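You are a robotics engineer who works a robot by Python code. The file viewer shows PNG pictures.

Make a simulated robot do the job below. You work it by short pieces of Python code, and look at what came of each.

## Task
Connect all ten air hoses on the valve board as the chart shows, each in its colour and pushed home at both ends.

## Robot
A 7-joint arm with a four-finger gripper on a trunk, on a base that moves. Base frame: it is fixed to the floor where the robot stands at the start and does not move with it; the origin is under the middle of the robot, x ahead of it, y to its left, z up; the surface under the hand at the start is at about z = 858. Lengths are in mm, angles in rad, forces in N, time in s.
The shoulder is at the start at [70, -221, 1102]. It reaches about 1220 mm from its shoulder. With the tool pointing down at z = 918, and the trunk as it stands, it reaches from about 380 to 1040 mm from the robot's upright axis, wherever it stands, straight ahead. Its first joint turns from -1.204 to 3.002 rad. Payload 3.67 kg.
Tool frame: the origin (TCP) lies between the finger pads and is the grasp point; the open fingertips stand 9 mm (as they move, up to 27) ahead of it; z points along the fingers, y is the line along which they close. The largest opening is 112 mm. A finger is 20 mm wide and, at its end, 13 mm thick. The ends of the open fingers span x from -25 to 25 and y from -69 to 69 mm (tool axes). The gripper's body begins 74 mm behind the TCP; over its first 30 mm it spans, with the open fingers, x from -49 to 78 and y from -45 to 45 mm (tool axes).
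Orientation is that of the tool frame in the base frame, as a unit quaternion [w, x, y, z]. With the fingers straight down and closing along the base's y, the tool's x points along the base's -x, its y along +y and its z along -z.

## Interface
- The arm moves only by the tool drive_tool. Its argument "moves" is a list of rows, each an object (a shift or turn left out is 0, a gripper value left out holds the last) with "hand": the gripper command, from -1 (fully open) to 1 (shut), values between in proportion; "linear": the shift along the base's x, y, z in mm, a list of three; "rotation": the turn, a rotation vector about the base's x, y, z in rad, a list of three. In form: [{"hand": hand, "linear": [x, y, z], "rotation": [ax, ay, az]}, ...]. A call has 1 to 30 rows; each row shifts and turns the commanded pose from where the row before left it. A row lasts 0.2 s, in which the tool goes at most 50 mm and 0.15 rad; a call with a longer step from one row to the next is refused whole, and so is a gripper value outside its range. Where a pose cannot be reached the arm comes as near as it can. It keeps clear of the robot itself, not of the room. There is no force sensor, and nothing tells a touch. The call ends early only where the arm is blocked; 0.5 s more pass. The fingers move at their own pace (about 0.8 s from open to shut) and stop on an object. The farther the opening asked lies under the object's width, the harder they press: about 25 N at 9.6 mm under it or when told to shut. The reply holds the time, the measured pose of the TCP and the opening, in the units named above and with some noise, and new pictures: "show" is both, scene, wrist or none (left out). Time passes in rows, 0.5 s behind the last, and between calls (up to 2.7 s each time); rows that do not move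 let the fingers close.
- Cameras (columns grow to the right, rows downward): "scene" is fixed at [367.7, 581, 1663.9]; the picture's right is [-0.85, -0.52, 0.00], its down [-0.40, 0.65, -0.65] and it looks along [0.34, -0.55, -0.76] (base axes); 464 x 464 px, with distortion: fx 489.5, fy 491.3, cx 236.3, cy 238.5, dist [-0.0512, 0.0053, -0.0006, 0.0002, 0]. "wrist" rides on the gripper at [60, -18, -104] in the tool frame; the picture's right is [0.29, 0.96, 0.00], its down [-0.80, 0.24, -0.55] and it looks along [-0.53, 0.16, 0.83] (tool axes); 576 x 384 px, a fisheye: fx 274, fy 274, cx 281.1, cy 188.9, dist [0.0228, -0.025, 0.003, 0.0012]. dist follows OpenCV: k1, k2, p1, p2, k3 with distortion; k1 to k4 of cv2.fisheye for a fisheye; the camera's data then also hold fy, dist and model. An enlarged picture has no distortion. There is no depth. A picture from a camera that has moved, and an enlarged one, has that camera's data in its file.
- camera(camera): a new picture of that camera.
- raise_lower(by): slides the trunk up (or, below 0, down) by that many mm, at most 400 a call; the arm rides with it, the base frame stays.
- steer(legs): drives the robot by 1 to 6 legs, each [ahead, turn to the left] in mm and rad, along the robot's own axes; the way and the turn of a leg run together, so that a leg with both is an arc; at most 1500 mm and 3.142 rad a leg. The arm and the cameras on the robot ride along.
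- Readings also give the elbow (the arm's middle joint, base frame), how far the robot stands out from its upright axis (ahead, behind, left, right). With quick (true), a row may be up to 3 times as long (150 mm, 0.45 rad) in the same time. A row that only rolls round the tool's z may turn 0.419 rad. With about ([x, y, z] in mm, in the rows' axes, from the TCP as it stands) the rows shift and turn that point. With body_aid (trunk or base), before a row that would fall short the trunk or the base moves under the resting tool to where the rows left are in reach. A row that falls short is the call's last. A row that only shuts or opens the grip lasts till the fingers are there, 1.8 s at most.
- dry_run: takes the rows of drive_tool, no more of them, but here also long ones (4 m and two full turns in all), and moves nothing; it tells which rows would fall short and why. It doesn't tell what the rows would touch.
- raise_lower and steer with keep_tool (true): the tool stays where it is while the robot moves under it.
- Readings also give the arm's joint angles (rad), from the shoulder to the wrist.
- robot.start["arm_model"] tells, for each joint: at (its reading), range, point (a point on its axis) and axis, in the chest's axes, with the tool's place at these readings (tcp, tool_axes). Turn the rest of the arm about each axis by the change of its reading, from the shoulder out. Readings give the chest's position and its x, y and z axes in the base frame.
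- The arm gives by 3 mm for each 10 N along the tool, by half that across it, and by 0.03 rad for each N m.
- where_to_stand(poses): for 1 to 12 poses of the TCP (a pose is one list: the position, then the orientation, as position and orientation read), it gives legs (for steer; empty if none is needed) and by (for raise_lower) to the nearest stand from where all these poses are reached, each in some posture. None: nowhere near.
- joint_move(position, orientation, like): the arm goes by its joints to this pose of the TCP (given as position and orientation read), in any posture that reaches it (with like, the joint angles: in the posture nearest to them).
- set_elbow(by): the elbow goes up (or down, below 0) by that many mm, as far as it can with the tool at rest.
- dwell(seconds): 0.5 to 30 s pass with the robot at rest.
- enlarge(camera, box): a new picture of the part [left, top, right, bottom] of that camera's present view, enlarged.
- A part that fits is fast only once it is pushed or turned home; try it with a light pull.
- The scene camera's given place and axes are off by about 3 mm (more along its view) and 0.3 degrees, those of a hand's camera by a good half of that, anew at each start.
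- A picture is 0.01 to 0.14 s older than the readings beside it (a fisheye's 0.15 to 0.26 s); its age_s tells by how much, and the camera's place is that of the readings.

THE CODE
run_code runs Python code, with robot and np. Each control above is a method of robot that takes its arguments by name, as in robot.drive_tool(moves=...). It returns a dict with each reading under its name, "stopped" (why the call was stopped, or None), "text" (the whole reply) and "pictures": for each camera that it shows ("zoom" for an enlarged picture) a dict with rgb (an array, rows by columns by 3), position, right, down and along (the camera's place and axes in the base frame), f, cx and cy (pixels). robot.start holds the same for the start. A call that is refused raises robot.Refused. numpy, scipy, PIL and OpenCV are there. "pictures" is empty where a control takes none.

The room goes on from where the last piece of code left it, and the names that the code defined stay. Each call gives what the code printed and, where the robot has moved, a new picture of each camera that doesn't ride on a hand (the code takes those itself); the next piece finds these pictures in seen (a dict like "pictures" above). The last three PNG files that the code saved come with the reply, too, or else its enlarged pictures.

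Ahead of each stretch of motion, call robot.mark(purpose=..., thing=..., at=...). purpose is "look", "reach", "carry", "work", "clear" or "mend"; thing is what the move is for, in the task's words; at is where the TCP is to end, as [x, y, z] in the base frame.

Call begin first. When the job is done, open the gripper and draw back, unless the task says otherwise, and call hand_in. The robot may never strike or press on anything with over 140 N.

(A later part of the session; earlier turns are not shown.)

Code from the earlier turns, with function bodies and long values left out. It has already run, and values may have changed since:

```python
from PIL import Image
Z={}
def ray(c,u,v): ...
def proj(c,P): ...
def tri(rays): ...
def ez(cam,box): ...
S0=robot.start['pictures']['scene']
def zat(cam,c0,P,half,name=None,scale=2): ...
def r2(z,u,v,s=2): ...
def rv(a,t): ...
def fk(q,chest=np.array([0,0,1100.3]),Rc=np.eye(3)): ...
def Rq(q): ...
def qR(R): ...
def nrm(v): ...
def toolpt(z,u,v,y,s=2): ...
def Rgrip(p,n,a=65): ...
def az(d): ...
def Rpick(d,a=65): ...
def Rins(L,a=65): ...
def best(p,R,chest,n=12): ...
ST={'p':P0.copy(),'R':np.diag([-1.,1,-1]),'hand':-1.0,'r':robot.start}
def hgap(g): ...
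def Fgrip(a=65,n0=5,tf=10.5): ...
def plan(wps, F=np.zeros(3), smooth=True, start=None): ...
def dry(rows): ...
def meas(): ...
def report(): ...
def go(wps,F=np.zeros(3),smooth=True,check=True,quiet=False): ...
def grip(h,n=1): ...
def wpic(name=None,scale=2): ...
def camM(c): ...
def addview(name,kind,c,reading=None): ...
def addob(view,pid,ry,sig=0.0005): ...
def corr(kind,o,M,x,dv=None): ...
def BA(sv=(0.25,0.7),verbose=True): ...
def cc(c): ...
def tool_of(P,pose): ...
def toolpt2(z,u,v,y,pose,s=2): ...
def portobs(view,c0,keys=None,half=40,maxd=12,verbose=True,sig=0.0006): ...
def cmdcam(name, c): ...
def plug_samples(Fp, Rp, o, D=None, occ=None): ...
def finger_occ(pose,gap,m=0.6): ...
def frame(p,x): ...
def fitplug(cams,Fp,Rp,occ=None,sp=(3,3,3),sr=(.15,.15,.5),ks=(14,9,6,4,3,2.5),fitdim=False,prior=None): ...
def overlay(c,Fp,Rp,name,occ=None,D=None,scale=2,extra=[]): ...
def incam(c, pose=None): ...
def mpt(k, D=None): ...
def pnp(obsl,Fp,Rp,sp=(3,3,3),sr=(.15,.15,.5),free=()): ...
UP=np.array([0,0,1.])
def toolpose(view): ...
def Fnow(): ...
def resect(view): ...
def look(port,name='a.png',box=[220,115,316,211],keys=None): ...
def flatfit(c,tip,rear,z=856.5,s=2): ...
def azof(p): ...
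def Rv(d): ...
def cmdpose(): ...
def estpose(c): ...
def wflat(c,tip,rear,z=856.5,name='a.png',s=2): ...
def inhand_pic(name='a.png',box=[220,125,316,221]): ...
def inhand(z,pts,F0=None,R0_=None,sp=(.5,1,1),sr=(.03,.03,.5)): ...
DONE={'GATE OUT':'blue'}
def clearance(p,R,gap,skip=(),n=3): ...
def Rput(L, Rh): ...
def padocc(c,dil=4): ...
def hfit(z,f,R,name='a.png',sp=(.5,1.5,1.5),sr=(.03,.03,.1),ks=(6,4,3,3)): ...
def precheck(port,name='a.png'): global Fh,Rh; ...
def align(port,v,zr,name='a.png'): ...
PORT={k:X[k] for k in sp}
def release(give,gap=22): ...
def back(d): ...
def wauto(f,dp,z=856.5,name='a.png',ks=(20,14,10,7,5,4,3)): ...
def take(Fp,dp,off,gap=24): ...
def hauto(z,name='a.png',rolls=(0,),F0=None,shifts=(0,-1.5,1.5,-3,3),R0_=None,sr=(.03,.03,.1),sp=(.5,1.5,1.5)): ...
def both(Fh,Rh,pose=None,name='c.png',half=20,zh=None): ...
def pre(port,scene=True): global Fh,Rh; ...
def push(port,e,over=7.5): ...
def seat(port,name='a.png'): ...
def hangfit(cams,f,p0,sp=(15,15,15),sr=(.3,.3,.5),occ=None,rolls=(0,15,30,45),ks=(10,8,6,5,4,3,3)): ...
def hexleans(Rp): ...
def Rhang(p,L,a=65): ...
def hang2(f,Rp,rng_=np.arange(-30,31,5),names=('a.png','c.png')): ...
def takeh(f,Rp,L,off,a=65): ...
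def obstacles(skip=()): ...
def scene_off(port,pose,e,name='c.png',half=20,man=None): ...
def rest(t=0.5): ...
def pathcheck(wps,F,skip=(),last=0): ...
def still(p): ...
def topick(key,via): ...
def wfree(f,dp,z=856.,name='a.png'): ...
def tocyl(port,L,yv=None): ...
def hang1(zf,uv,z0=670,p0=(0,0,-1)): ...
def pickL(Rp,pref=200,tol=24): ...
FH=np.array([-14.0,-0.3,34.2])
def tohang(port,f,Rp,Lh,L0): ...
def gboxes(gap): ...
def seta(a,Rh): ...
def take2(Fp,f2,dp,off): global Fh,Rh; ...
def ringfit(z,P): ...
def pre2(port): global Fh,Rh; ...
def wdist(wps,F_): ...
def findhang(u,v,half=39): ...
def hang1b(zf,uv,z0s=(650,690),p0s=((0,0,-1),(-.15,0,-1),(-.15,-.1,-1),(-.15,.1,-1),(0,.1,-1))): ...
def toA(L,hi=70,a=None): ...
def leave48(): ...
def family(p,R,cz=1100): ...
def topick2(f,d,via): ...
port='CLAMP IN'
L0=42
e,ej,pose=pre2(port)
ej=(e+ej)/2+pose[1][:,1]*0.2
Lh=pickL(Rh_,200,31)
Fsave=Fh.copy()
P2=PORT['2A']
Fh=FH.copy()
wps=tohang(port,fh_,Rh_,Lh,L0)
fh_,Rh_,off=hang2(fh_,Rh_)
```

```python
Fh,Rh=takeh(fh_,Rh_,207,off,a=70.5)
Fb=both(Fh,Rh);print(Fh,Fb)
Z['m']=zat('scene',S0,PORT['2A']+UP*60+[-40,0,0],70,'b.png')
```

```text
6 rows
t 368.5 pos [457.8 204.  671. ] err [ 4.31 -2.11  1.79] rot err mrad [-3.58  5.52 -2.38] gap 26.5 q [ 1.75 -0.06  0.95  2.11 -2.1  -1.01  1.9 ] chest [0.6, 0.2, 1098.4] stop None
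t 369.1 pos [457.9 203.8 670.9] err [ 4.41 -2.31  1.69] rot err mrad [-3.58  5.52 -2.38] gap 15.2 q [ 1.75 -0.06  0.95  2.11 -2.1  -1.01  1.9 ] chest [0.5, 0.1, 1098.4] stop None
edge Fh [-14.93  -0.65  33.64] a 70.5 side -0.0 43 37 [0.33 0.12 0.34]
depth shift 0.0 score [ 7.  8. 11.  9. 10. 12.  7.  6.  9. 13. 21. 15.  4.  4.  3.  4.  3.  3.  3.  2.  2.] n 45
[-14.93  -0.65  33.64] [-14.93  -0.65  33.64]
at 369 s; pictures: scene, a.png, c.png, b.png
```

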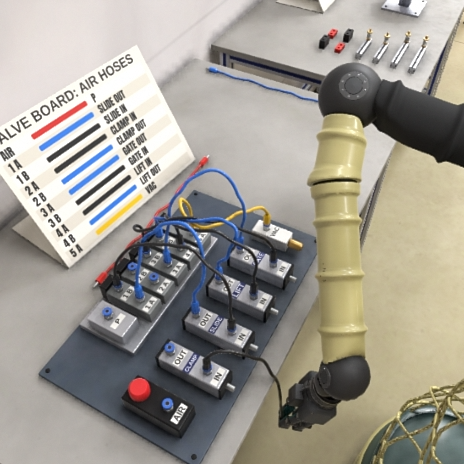

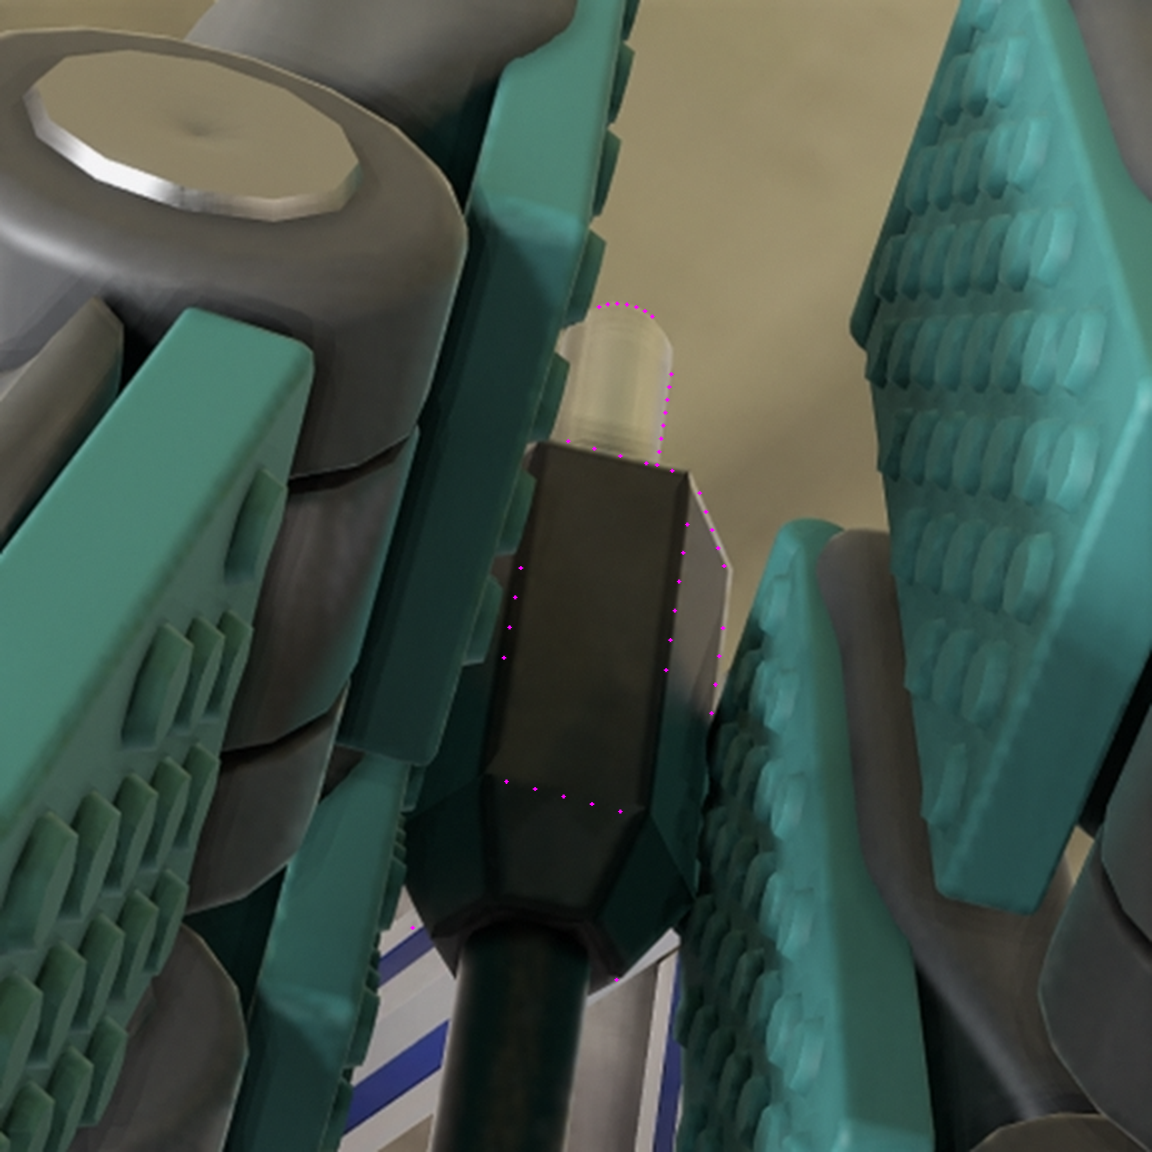

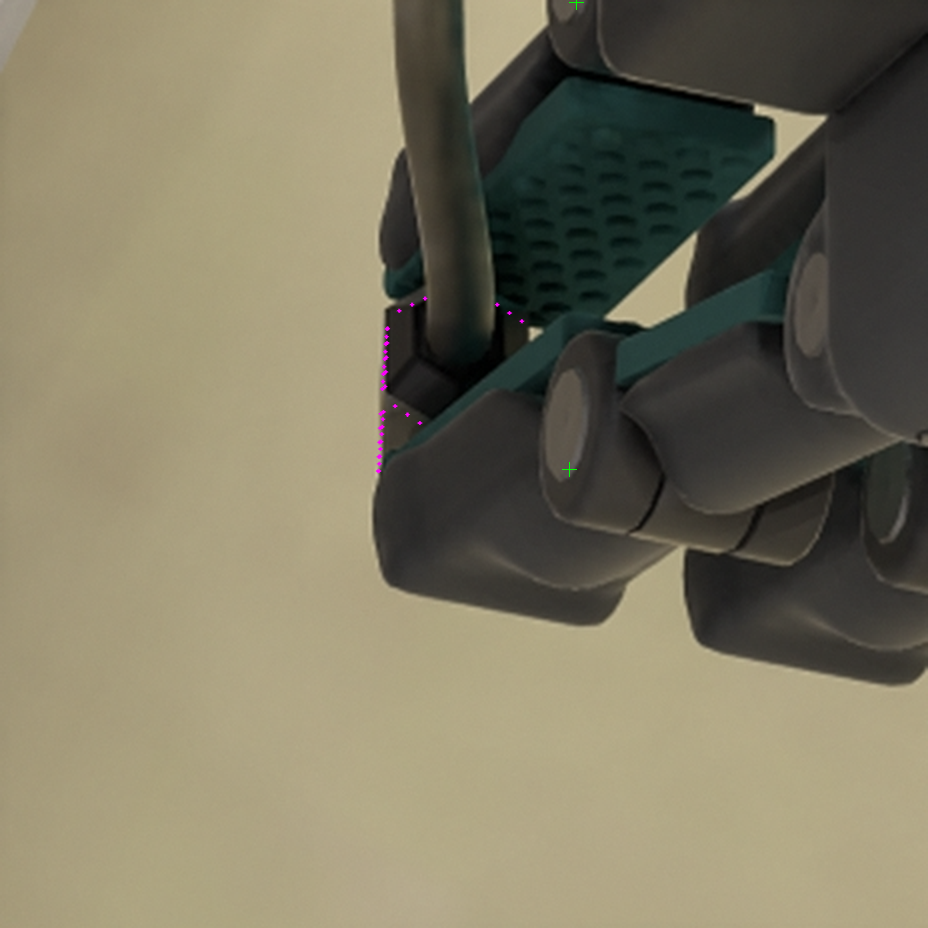

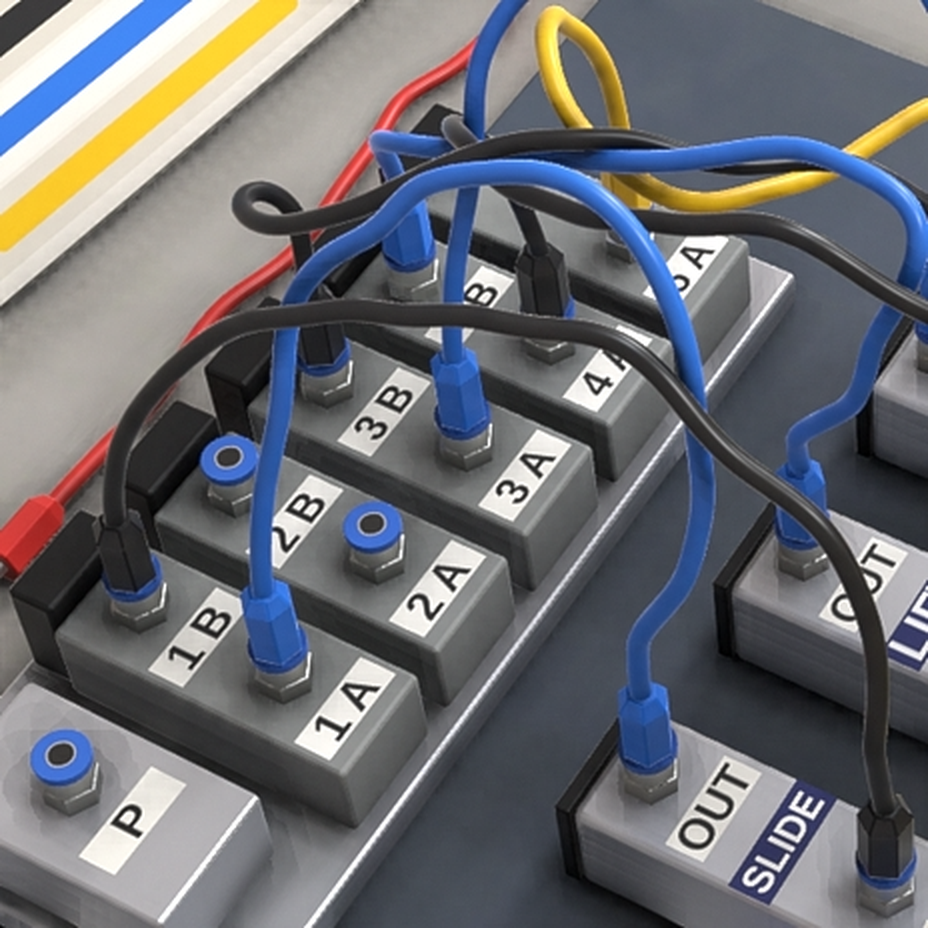

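```python
Rh=seta(70.3,Rh);port='2A';P=PORT[port];f=Fnow();L=3;R=Rput(L,Rh)
print(clearance(P-R@Fh,R,15.3,[port]))
wps=[(f+[-20,0,70],Rins(-150,73),None,35),([455,210,900],Rins(-132,80)),([530,190,1075],Rins(-100,78)),([630,165,1100],Rins(-55,76)),([715,178,1095],Rins(-14,76)),([772,198,1050],Rins(3,74)),(P+[0,0,65],R),(P+UP*23,None,None,20),still(P+UP*23)]
print(wdist(wps,Fh));pathcheck(wps+[(P-UP*1,None,None,10)],Fh,[port])
```

```text
[(('tip', '2B'), 1.7), (('knuckle', '3B plug'), 11.3), (('knuckle', '1B plug'), 12.9)]
[560 557 547 534 523 516 512 511 514 521 531 544 561 582 603 622 641 660 681 703 725 746 767 787 807 827 847 868 890 908 916 920 920 918 917 917 917
 917]
40 rows; [('2B', (1.4, 'tip', 40)), ('3B plug', (11.1, 'knuckle', 40)), ('1B plug', (12.7, 'knuckle', 40)), ('3A plug', (17.2, 'tip', 38)), ('1A plug', (18.5, 'tip', 38)), ('edge', (21.5, 'wrist', 1))] ; every row is in reach
at 369 s; pictures: scene
```

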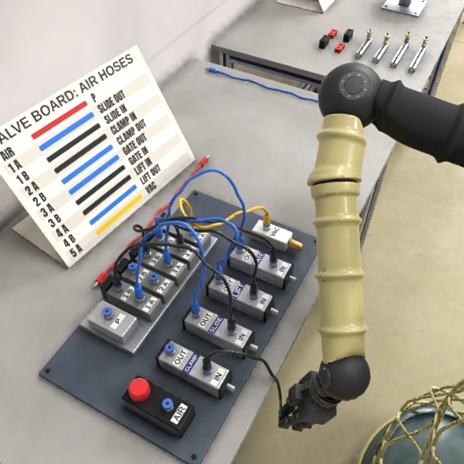

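```python
L=3.6;R=Rput(L,Rh);print(clearance(P-R@Fh,R,15.3,[port]));wps[6]=(P+[0,0,65],R)
robot.mark(purpose='carry',thing='black hose to 2A',at=(P-R@Fh).tolist())
go(wps,Fh);e,ej,pose=pre2(port)
```

```text
[(('tip', '2B'), 2.1), (('knuckle', '3B plug'), 11.8), (('knuckle', '1B plug'), 12.3)]
37 rows
t 377.1 pos [807.5 200.  971.4] err [ 2.82 -0.82  1.56] rot err mrad [ 1.1  -0.01  1.93] gap 15.2 q [ 1.75 -0.02  1.41  0.96 -1.05 -1.75 -2.22] chest [0.2, 0.3, 1100.3] stop None
V45 ['P', '2B', 'CLAMP OUT', 'AIR']
edge Fh [-15.12  -0.63  34.19] a 70.8 side -0.7 45 31 [0.38 0.14 0.39]
edge Fh [-15.28  -0.61  34.59] a 70.8 side -1.0 45 32 [0.32 0.11 0.32]
wrist depth vs prior 1.0
ring [-0.87 -0.29] 19 [ 0.11 -0.17]
tip-port [ 3.44 -2.42  8.14]
off cmd [ 3.79 -2.82  0.25] axis [-0.    0.02 -1.  ]
scene shift px [13.  6.] score 11.1 vs 5.8 n 63 ring [2.16 2.28] 44 joint e [ 2.85 -2.58  7.56] scene resid [ 0.09  0.26 -0.09]
at 377 s; pictures: scene, a.png, c.png
```

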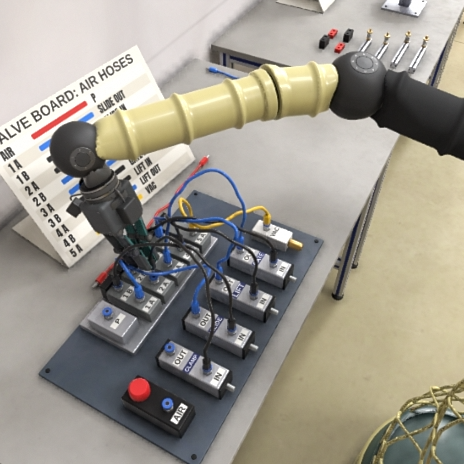

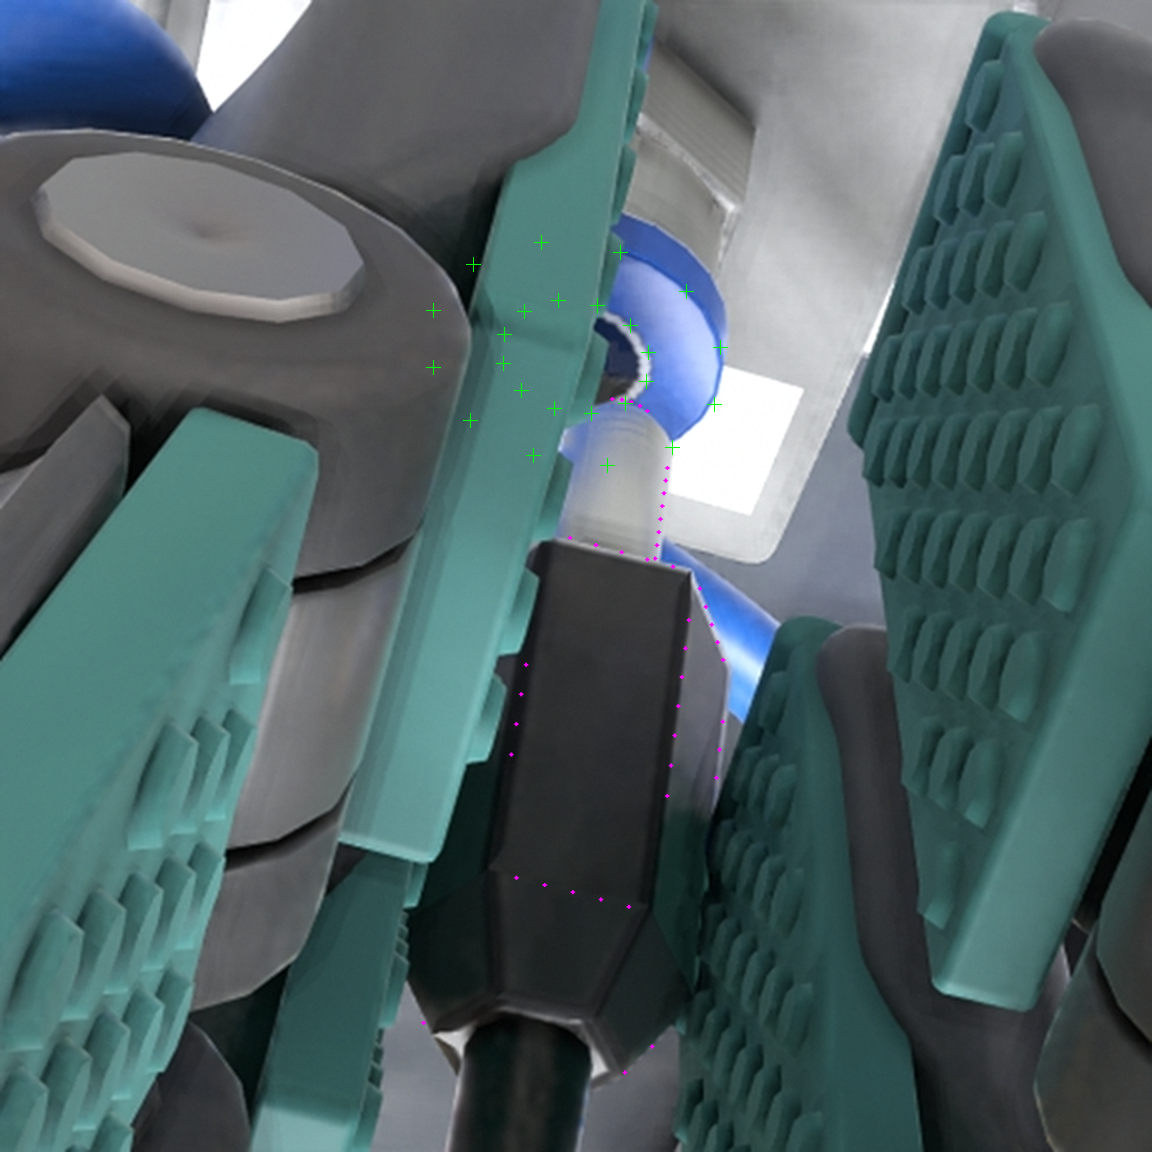

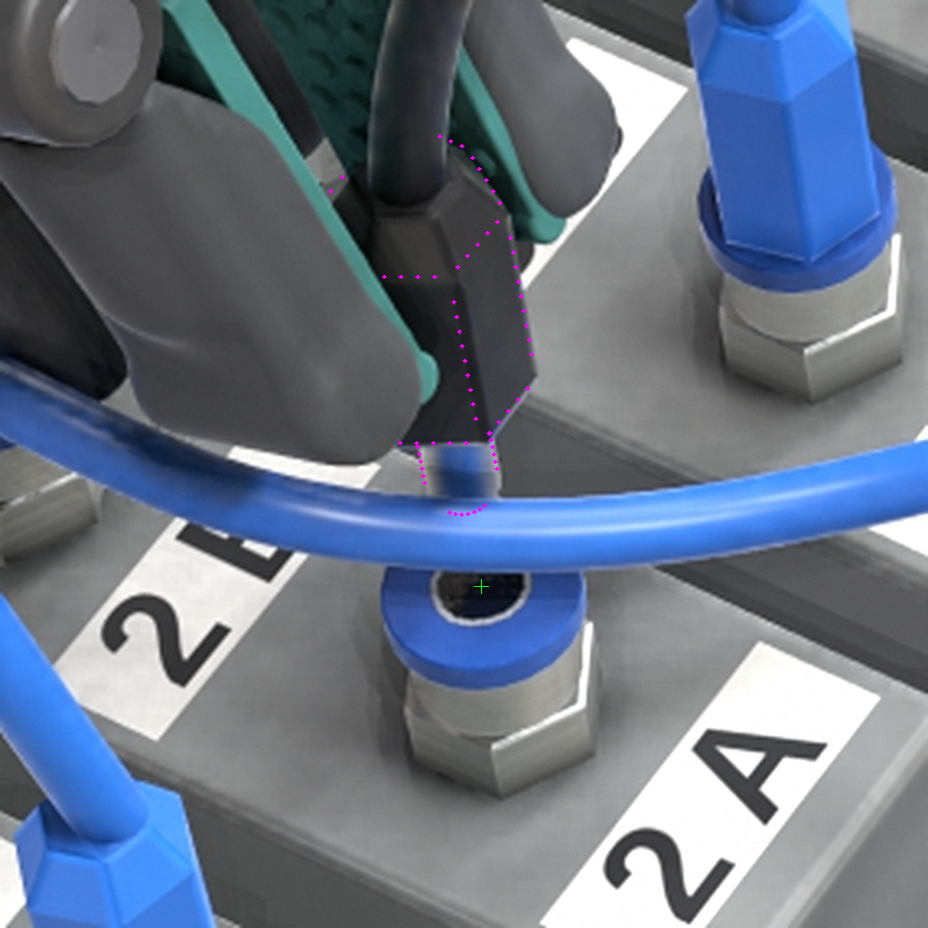

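```python
Z['m']=zat('scene',S0,PORT['2A']+UP*40+[-30,0,0],55,'c.png');cW=wpic('b.png')
Z['m2']=zat('scene',S0,PORT['1A']+UP*25+[10,-10,0],28,'a.png')
```

```text
at 377 s; pictures: c.png, b.png, a.png
```

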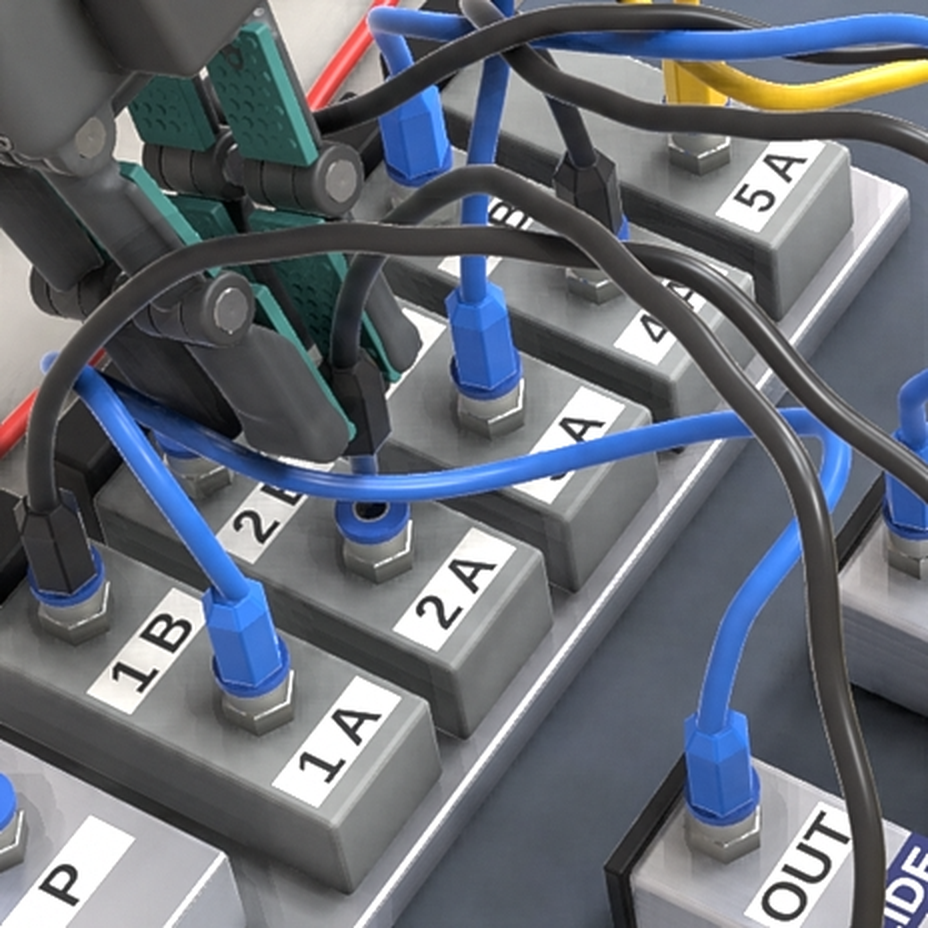

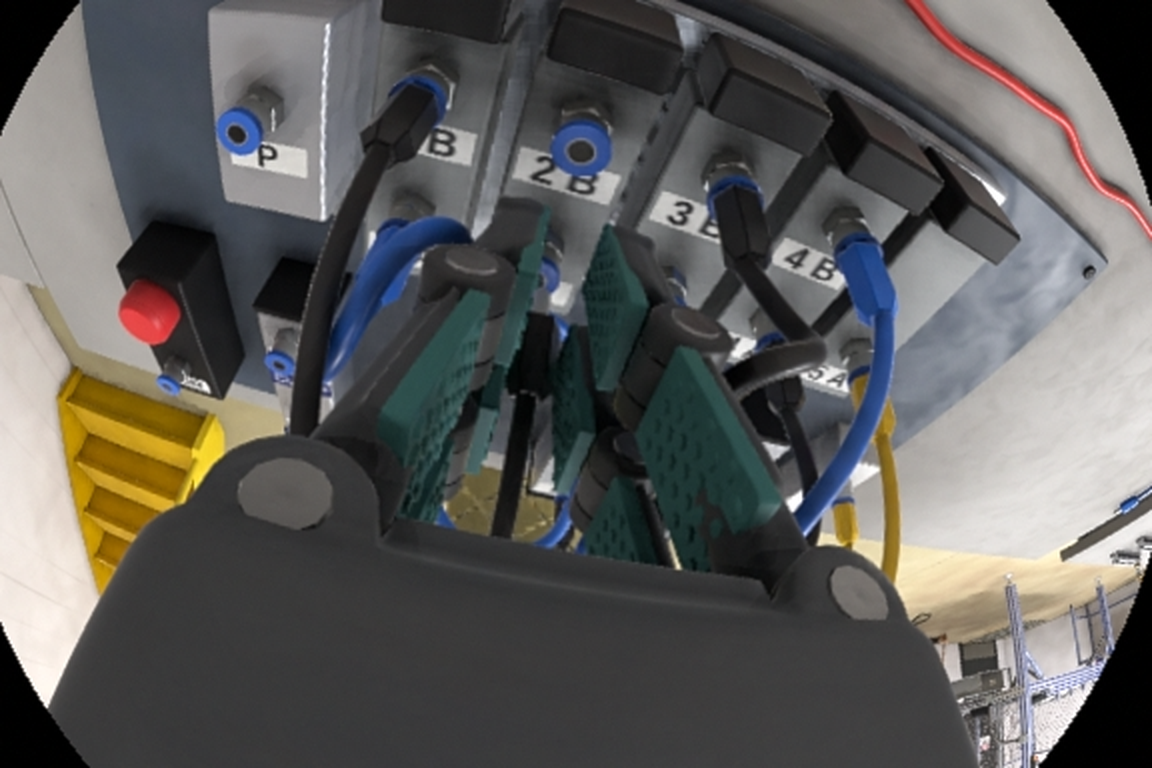

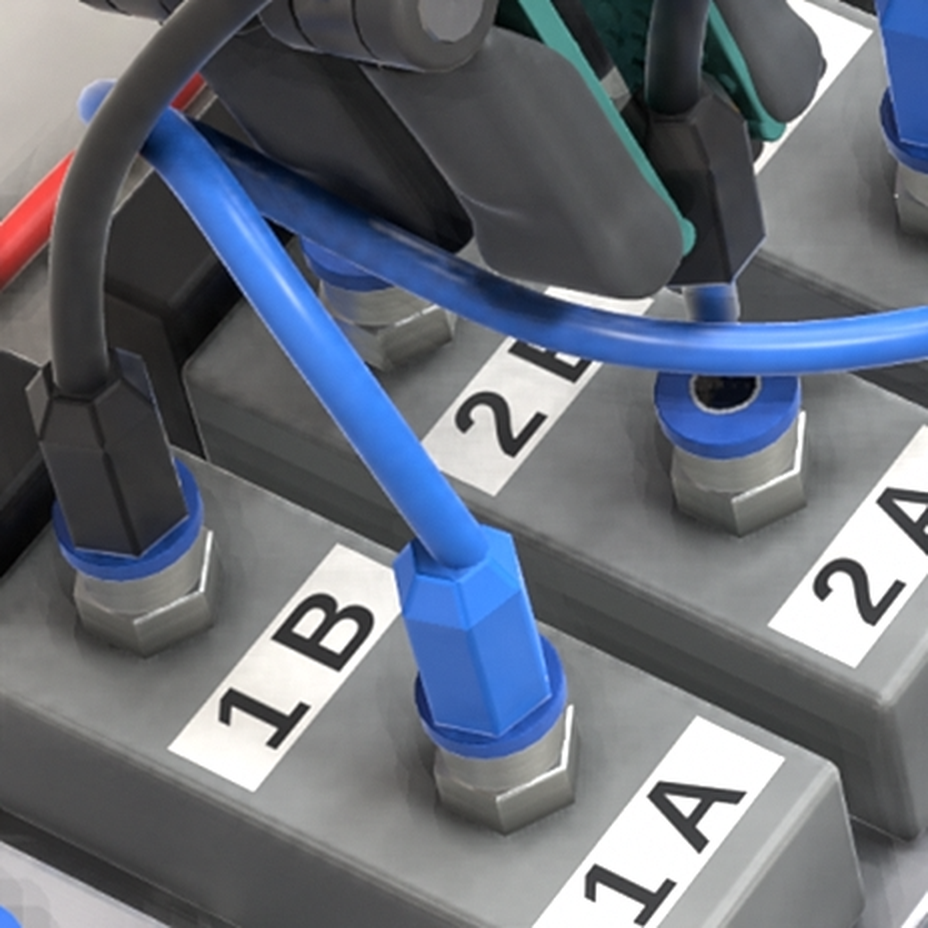

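```python
zs=cc(Z['m']);c=wpic();pose_=estpose(c);cw=incam(c,pose_)
pts=[(110,395),(160,425),(220,455),(280,478),(340,488),(400,487),(460,481),(520,468),(580,452),(640,437),(700,425),(760,420)]
pts=np.array(pts,float);tt=np.linspace(0,len(pts)-1,120);U=np.c_[np.interp(tt,np.arange(len(pts)),pts[:,0]),np.interp(tt,np.arange(len(pts)),pts[:,1])]
for uv in[(220+700/12,112+590/12),(220+750/12,112+660/12),(220+100/12,112+70/12),(215,115),(185,140)]:
    ow,dw=ray(cw,*uv);b=None
    for u in U:
        o,d=r2(zs,*u);q,er=tri([(o,d),(ow,dw)])
        if b is None or np.max(er)<b[1]: b=(q,np.max(er),u)
    print(np.round(uv),b[0]-P,round(b[1],2),np.round(b[2]))
```

```text
[278. 161.] [-12.08  -9.93   5.68] 0.14 [438. 483.]
[282. 167.] [-16.56 -14.32   5.35] 0.06 [466. 480.]
[228. 118.] [41.54 27.11 41.45] 0.07 [115. 398.]
[215 115] [41.8  30.62 43.96] 2.36 [110. 395.]
[185 140] [34.31 37.91 56.07] 3.6 [110. 395.]
at 377 s; pictures: none, as the robot has not moved
```

```python
zw=incam(ez('wrist',[245,125,309,189]),pose_);Image.fromarray(zw['rgb']).resize((1152,1152),Image.LANCZOS).save('a.png')
for uv in[(220+650/12,112+540/12),(220+600/12,112+485/12),(220+560/12,112+445/12),(220+500/12,112+385/12)]:
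    ow,dw=ray(cw,*uv);b=None
    for u in U:
        o,d=r2(zs,*u);q,er=tri([(o,d),(ow,dw)])
        if b is None or np.max(er)<b[1]: b=(q,np.max(er),u)
    print(np.round(uv),b[0]-P,round(b[1],2),np.round(b[2]))
Z['m2']=zat('scene',S0,P+UP*8,14,'c.png')
```

```text
[274. 157.] [-8.02 -5.63  7.01] 0.06 [411. 486.]
[270. 152.] [-3.77 -1.51  8.36] 0.15 [383. 487.]
[267. 149.] [-1.15  1.21  9.2 ] 0.12 [366. 488.]
[262. 144.] [ 3.94  5.82 11.47] 0.09 [333. 487.]
at 377 s; pictures: a.png, c.png
```

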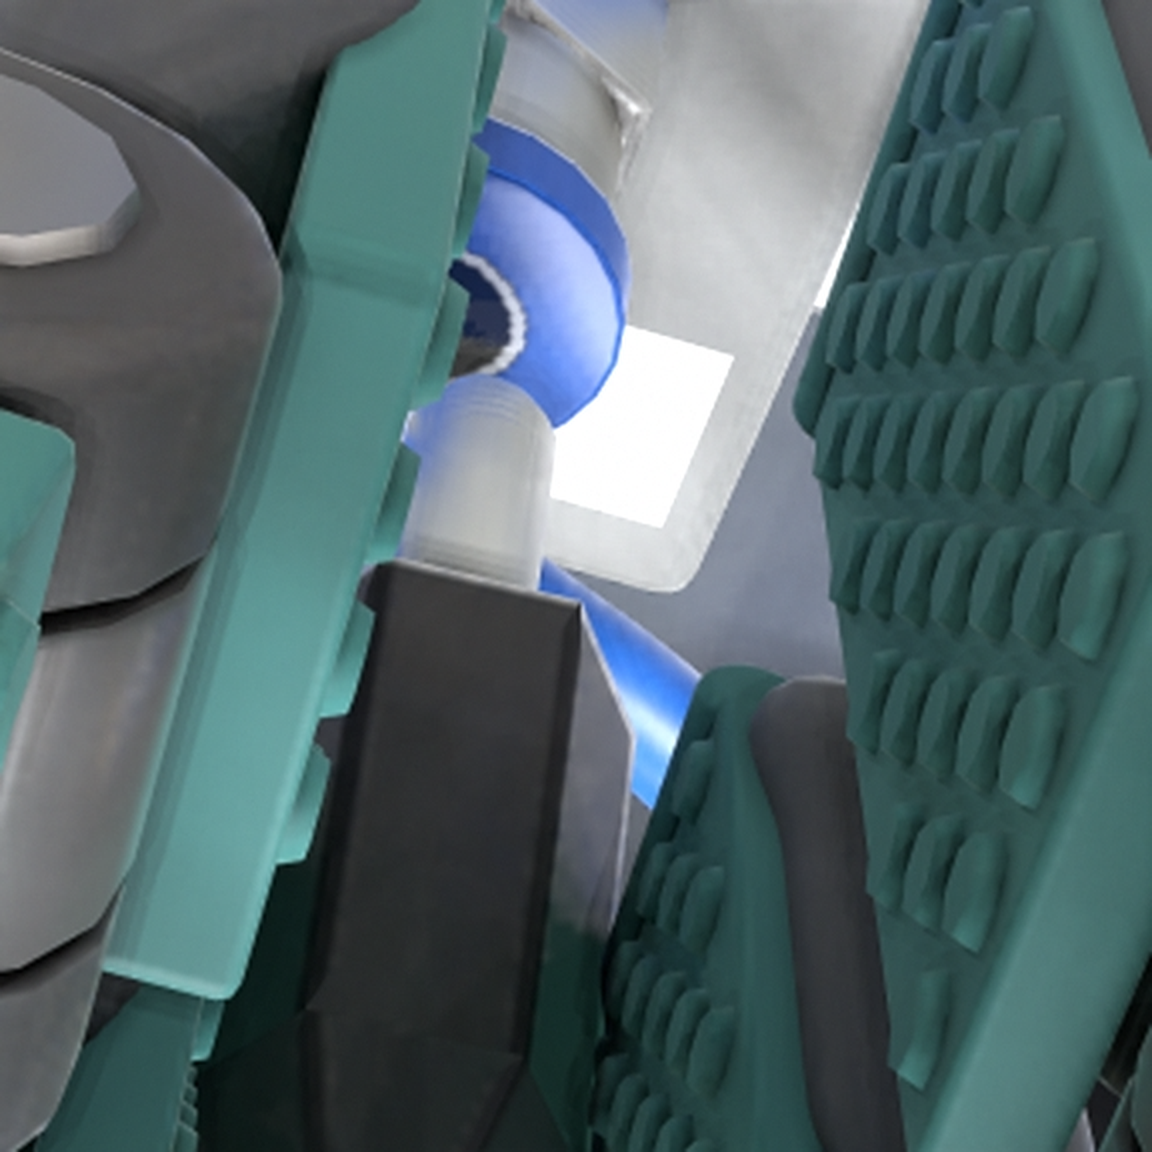

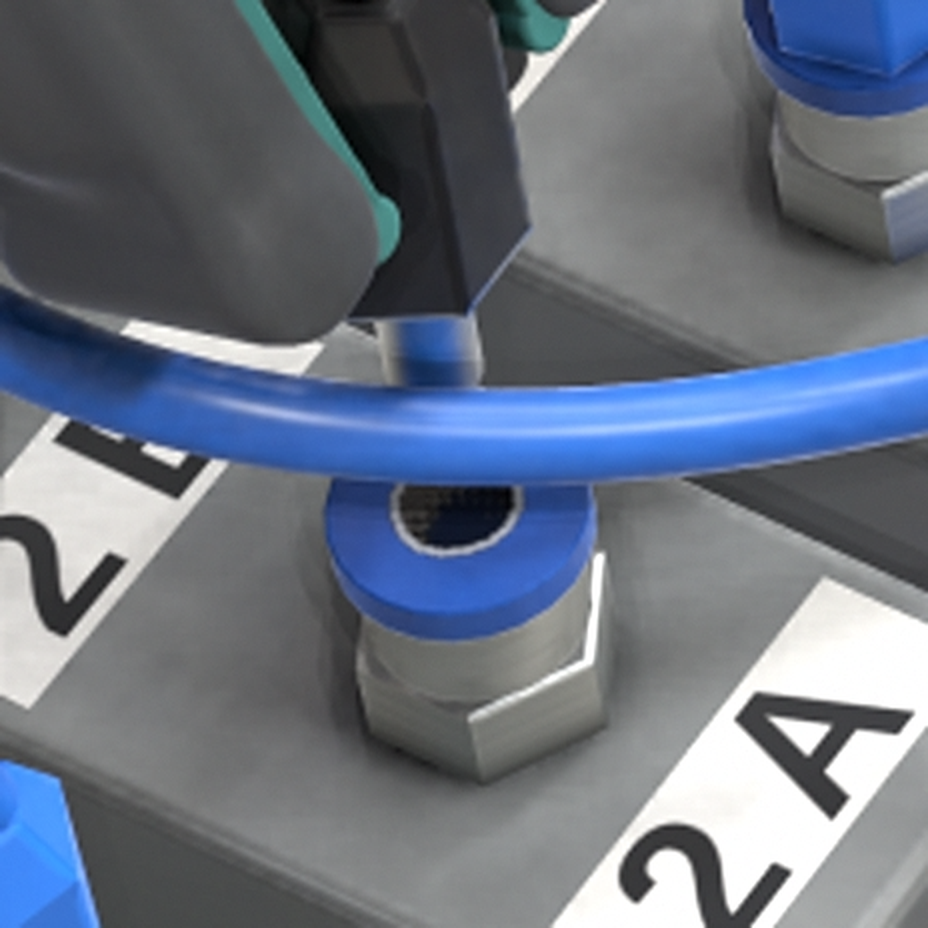

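```python
for uv in[(680,757),(590,690),(500,622),(400,548)]:
    ow,dw=ray(cw,245+uv[0]/18-.5,125+uv[1]/18-.5);b=None
    for u in U:
        o,d=r2(zs,*u);q,er=tri([(o,d),(ow,dw)])
        if b is None or np.max(er)<b[1]: b=(q,np.max(er),u)
    print(np.round(uv),b[0]-P,round(b[1],2),np.round(b[2]))
for sx in(-25,-5,5,25):
    for sy in(-7.6,-20.6):
        q=pose_[0]+pose_[1]@np.array([sx,sy,26.7]);print(sx,sy,q-P,proj(zs,np.array([q]))[0]*2)
```

```text
[680 757] [-16.48 -14.24   5.17] 0.1 [466. 480.]
[590 690] [-12.69  -9.45   6.8 ] 0.04 [438. 483.]
[500 622] [-8.85 -4.81  8.51] 0.04 [411. 486.]
[400 548] [-4.91 -0.16 10.4 ] 0.11 [383. 487.]
-25 -7.6 [-5.76  5.71 33.47] [354.97 444.12]
-25 -20.6 [-6.59 18.68 33.5 ] [320.48 487.16]
-5 -7.6 [13.03  6.92 26.73] [287.16 430.32]
-5 -20.6 [12.2  19.89 26.76] [252.51 472.72]
5 -7.6 [22.42  7.53 23.36] [253.86 423.55]
5 -20.6 [21.6  20.5  23.39] [219.15 465.64]
25 -7.6 [41.21  8.74 16.62] [188.46 410.25]
25 -20.6 [40.39 21.71 16.64] [153.62 451.72]
at 377 s; pictures: none, as the robot has not moved
```

```python
wps=[(P+[22,-1,34],None,None,15),(P+[56,0,50],None,None,20),still(P+[56,0,50])];pathcheck(wps,Fh,[port])
robot.mark(purpose='mend',thing='free the blue 1A hose from under the fingers',at=(P+[56,0,50]-R@Fh).tolist())
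go(wps,Fh)
Z['m']=zat('scene',S0,PORT['2A']+UP*50+[-20,0,0],60,'c.png');cW=wpic('b.png')
```

```text
8 rows; [('3B plug', (16.6, 'tip', 2)), ('2B', (17.5, 'tip', 1)), ('1B plug', (19.5, 'tip', 2)), ('3A plug', (20.4, 'tip', 1)), ('1A plug', (22.1, 'tip', 1))] ; every row is in reach
8 rows
t 379.0 pos [864.3 200.  997.6] err [ 3.33 -0.83  0.32] rot err mrad [3.07 0.05 1.59] gap 15.2 q [ 1.76 -0.15  1.39  0.64 -1.06 -1.85 -2.4 ] chest [-1.0, 0.2, 1096.8] stop None
at 379 s; pictures: scene, c.png, b.png
```

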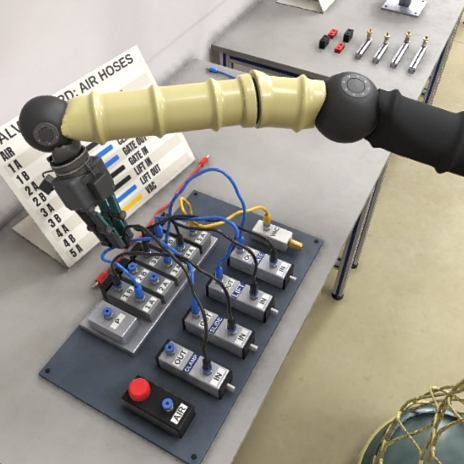

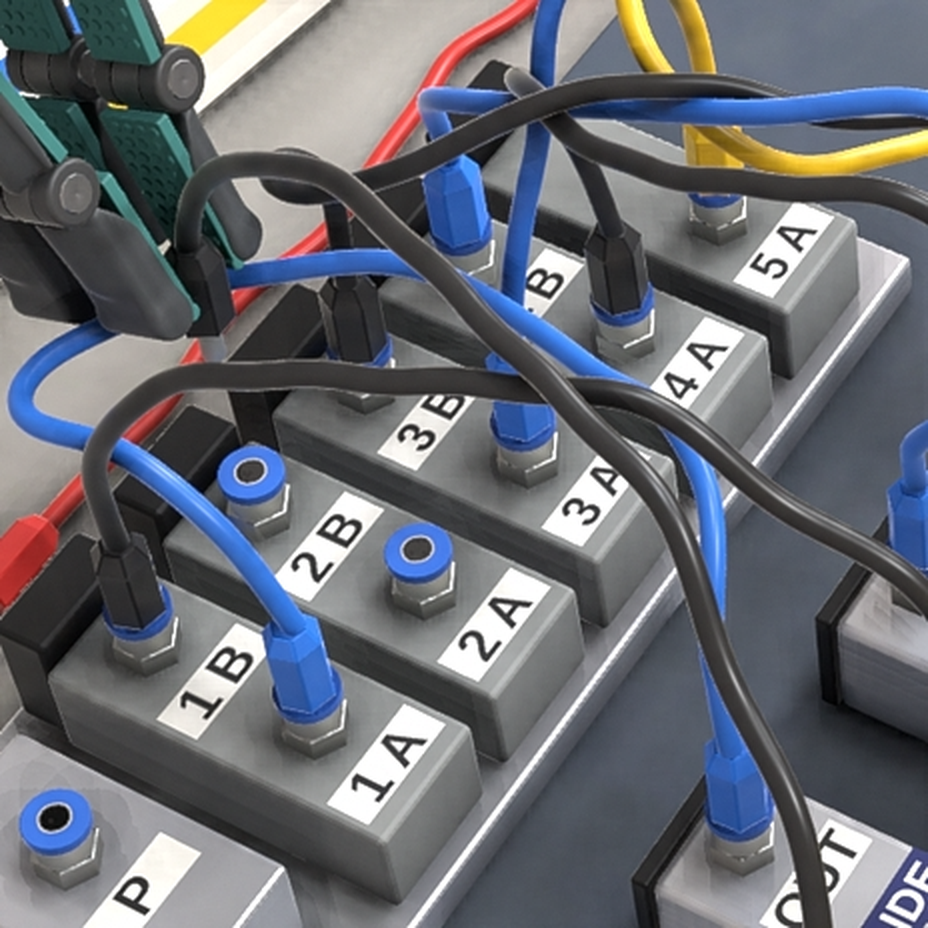

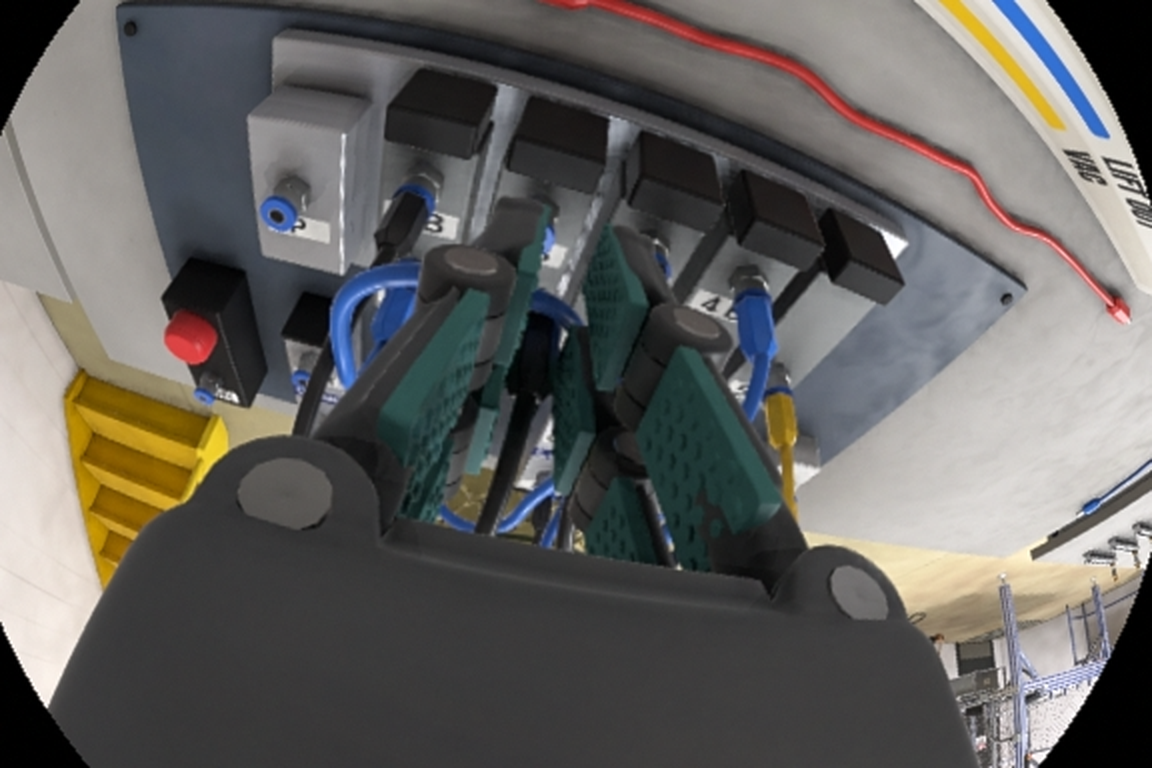

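```python
wps=[(P+[48,0,150],None,None,30),still(P+[48,0,150])];pathcheck(wps,Fh,[port])
robot.mark(purpose='mend',thing='free the blue 1A hose from under the fingers',at=(P+[48,0,150]-R@Fh).tolist())
go(wps,Fh)
Z['m']=zat('scene',S0,PORT['2A']+UP*90+[-10,0,0],70,'c.png');cW=wpic('b.png')
```

```text
8 rows; [('3B plug', (40.0, 'tip', 1))] ; every row is in reach
8 rows
t 380.6 pos [ 855.4  199.3 1098.6] err [ 2.43 -1.53  1.32] rot err mrad [5.03 0.11 1.25] gap 15.2 q [ 1.85 -0.18  1.42  0.56 -1.02 -1.96 -2.4 ] chest [-0.1, -0.7, 1097.7] stop None
at 381 s; pictures: scene, c.png, b.png
```

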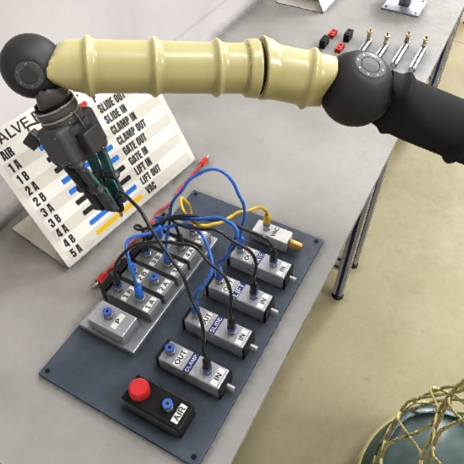

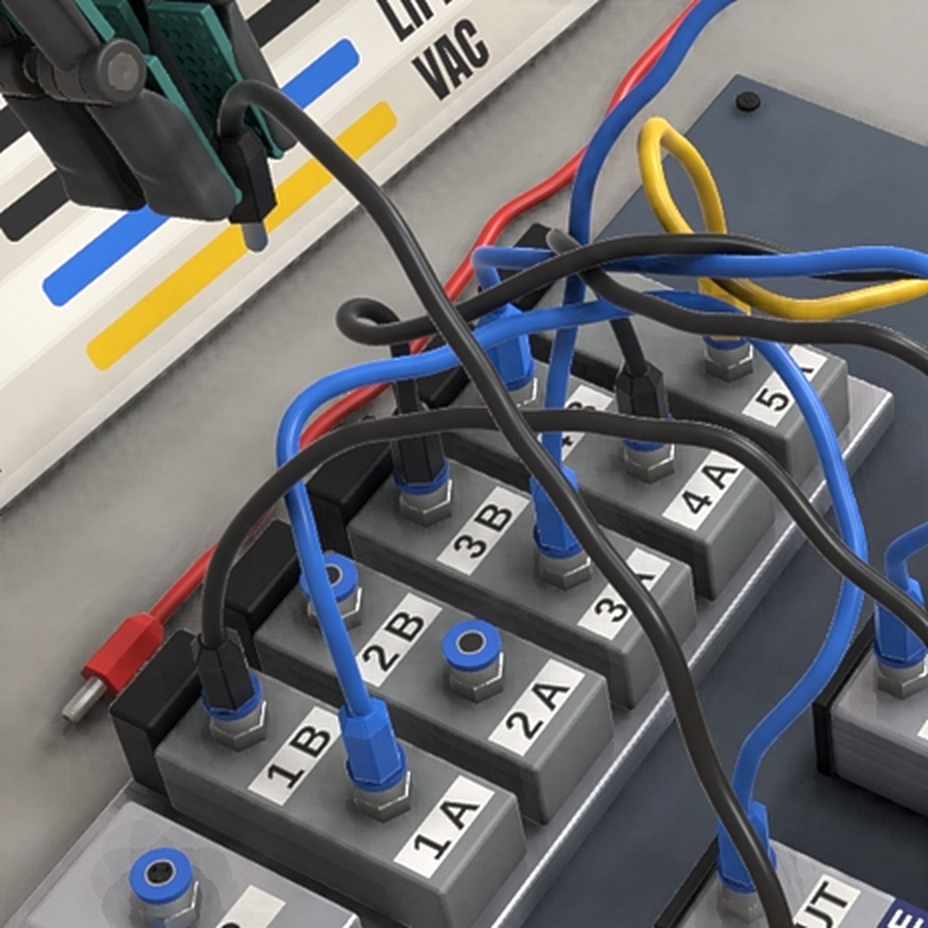

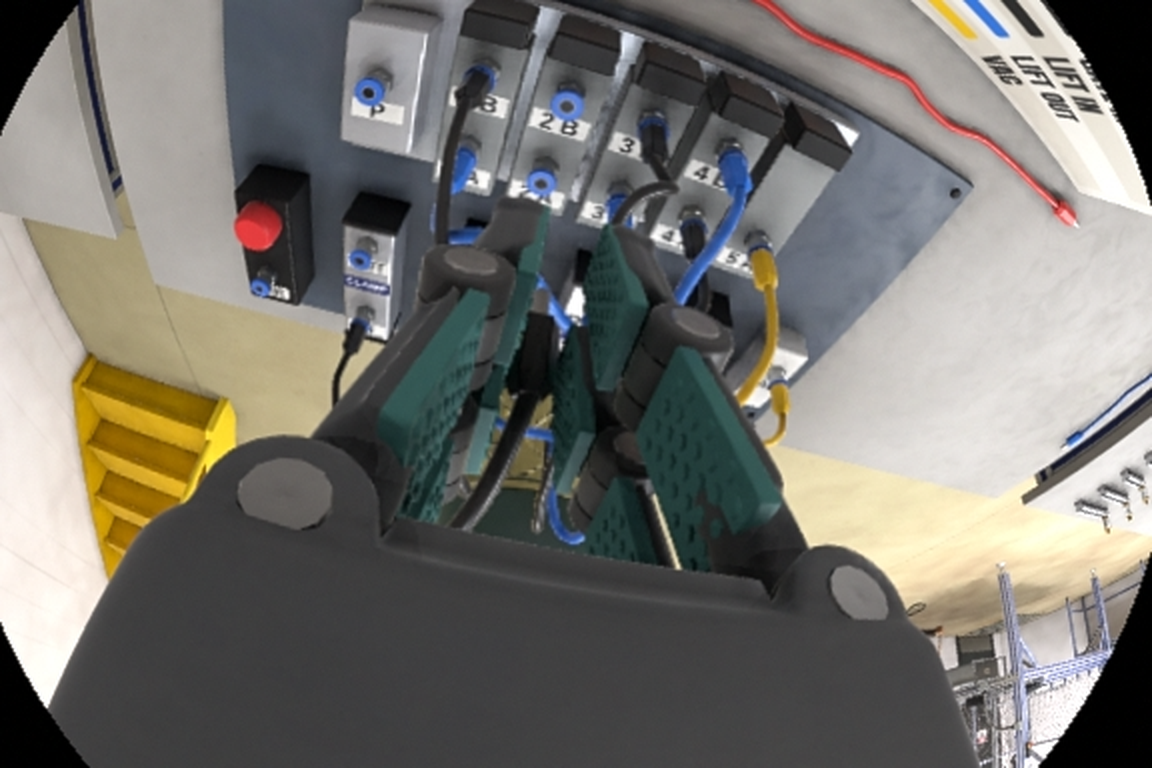

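```python
zs=cc(Z['m']);pose_=estpose(cW);cw=incam(cW,pose_)
def curve(pts,n=300):
    pts=np.array(pts,float);tt=np.linspace(0,len(pts)-1,n);return np.c_[np.interp(tt,np.arange(len(pts)),pts[:,0]),np.interp(tt,np.arange(len(pts)),pts[:,1])]
def trace(U,wuvs,zs,cw,P):
    for uv in wuvs:
        ow,dw=ray(cw,uv[0]/2-.25,uv[1]/2-.25);res=[]
        for u in U:
            o,d=r2(zs,*u);q,er=tri([(o,d),(ow,dw)]);res.append((np.max(er),q,u))
        er=np.array([r[0] for r in res]);idx=[i for i in range(len(er)) if er[i]==er[max(0,i-15):i+15].min() and er[i]<2]
        print(uv,[(np.round(res[i][1]-P).tolist(),np.round(res[i][2]).tolist()) for i in idx])
U=curve([(362,710),(335,640),(310,560),(292,480),(287,440),(305,400),(350,378),(420,365),(480,345),(540,322),(600,312),(660,302),(710,305),(760,340),(810,400),(845,480),(855,560),(840,640),(790,705),(748,755)])
trace(U,[(440,215),(437,233),(468,237),(545,285),(555,305),(567,327),(500,423),(548,436)],zs,cw,P)
print('black 1B');U2=curve([(212,640),(215,570),(245,510),(300,460),(370,430),(450,418),(550,420),(650,428),(720,445),(780,485),(830,540),(890,595)])
trace(U2,[(462,115),(448,165),(440,225)],zs,cw,P)
print('black 3B');U3=curve([(403,400),(398,330),(375,310),(348,312),(350,330),(390,332),(450,315),(520,285),(600,255),(680,243)])
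trace(U3,[(660,170),(672,188),(650,190),(625,210)],zs,cw,P)
Image.fromarray(ez('wrist',[200,80,330,210])['rgb']).resize((1040,1040),Image.LANCZOS).save('a.png')
```

```text
(440, 215) [([2.0, 45.0, 56.0], [333.0, 634.0])]
(437, 233) [([6.0, 42.0, 74.0], [316.0, 578.0])]
(468, 237) [([22.0, 28.0, 89.0], [292.0, 478.0])]
(545, 285) [([19.0, -7.0, 99.0], [379.0, 373.0]), ([-84.0, -26.0, -12.0], [769.0, 730.0])]
(555, 305) [([11.0, -14.0, 100.0], [423.0, 364.0]), ([-89.0, -36.0, -2.0], [800.0, 692.0])]
(567, 327) [([3.0, -22.0, 102.0], [465.0, 350.0]), ([-93.0, -47.0, 10.0], [835.0, 646.0])]
(500, 423) [([-25.0, -7.0, 139.0], [496.0, 339.0]), ([-119.0, -20.0, 80.0], [847.0, 602.0])]
(548, 436) [([-36.0, -30.0, 132.0], [591.0, 314.0]), ([-100.0, -46.0, 92.0], [843.0, 475.0])]
black 1B
(462, 115) [([44.0, 49.0, 35.0], [213.0, 622.0])]
(448, 165) [([37.0, 46.0, 66.0], [221.0, 557.0])]
(440, 225) [([25.0, 40.0, 90.0], [254.0, 501.0])]
black 3B
(660, 170) [([52.0, -43.0, 36.0], [402.0, 387.0]), ([63.0, -37.0, 59.0], [350.0, 330.0])]
(672, 188) [([54.0, -47.0, 52.0], [399.0, 341.0]), ([61.0, -43.0, 64.0], [364.0, 311.0]), ([56.0, -46.0, 55.0], [389.0, 332.0])]
(650, 190) [([48.0, -40.0, 49.0], [401.0, 373.0]), ([58.0, -34.0, 68.0], [350.0, 326.0])]
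(625, 210) [([39.0, -31.0, 59.0], [402.0, 381.0]), ([51.0, -27.0, 77.0], [350.0, 330.0])]
at 381 s; pictures: a.png
```

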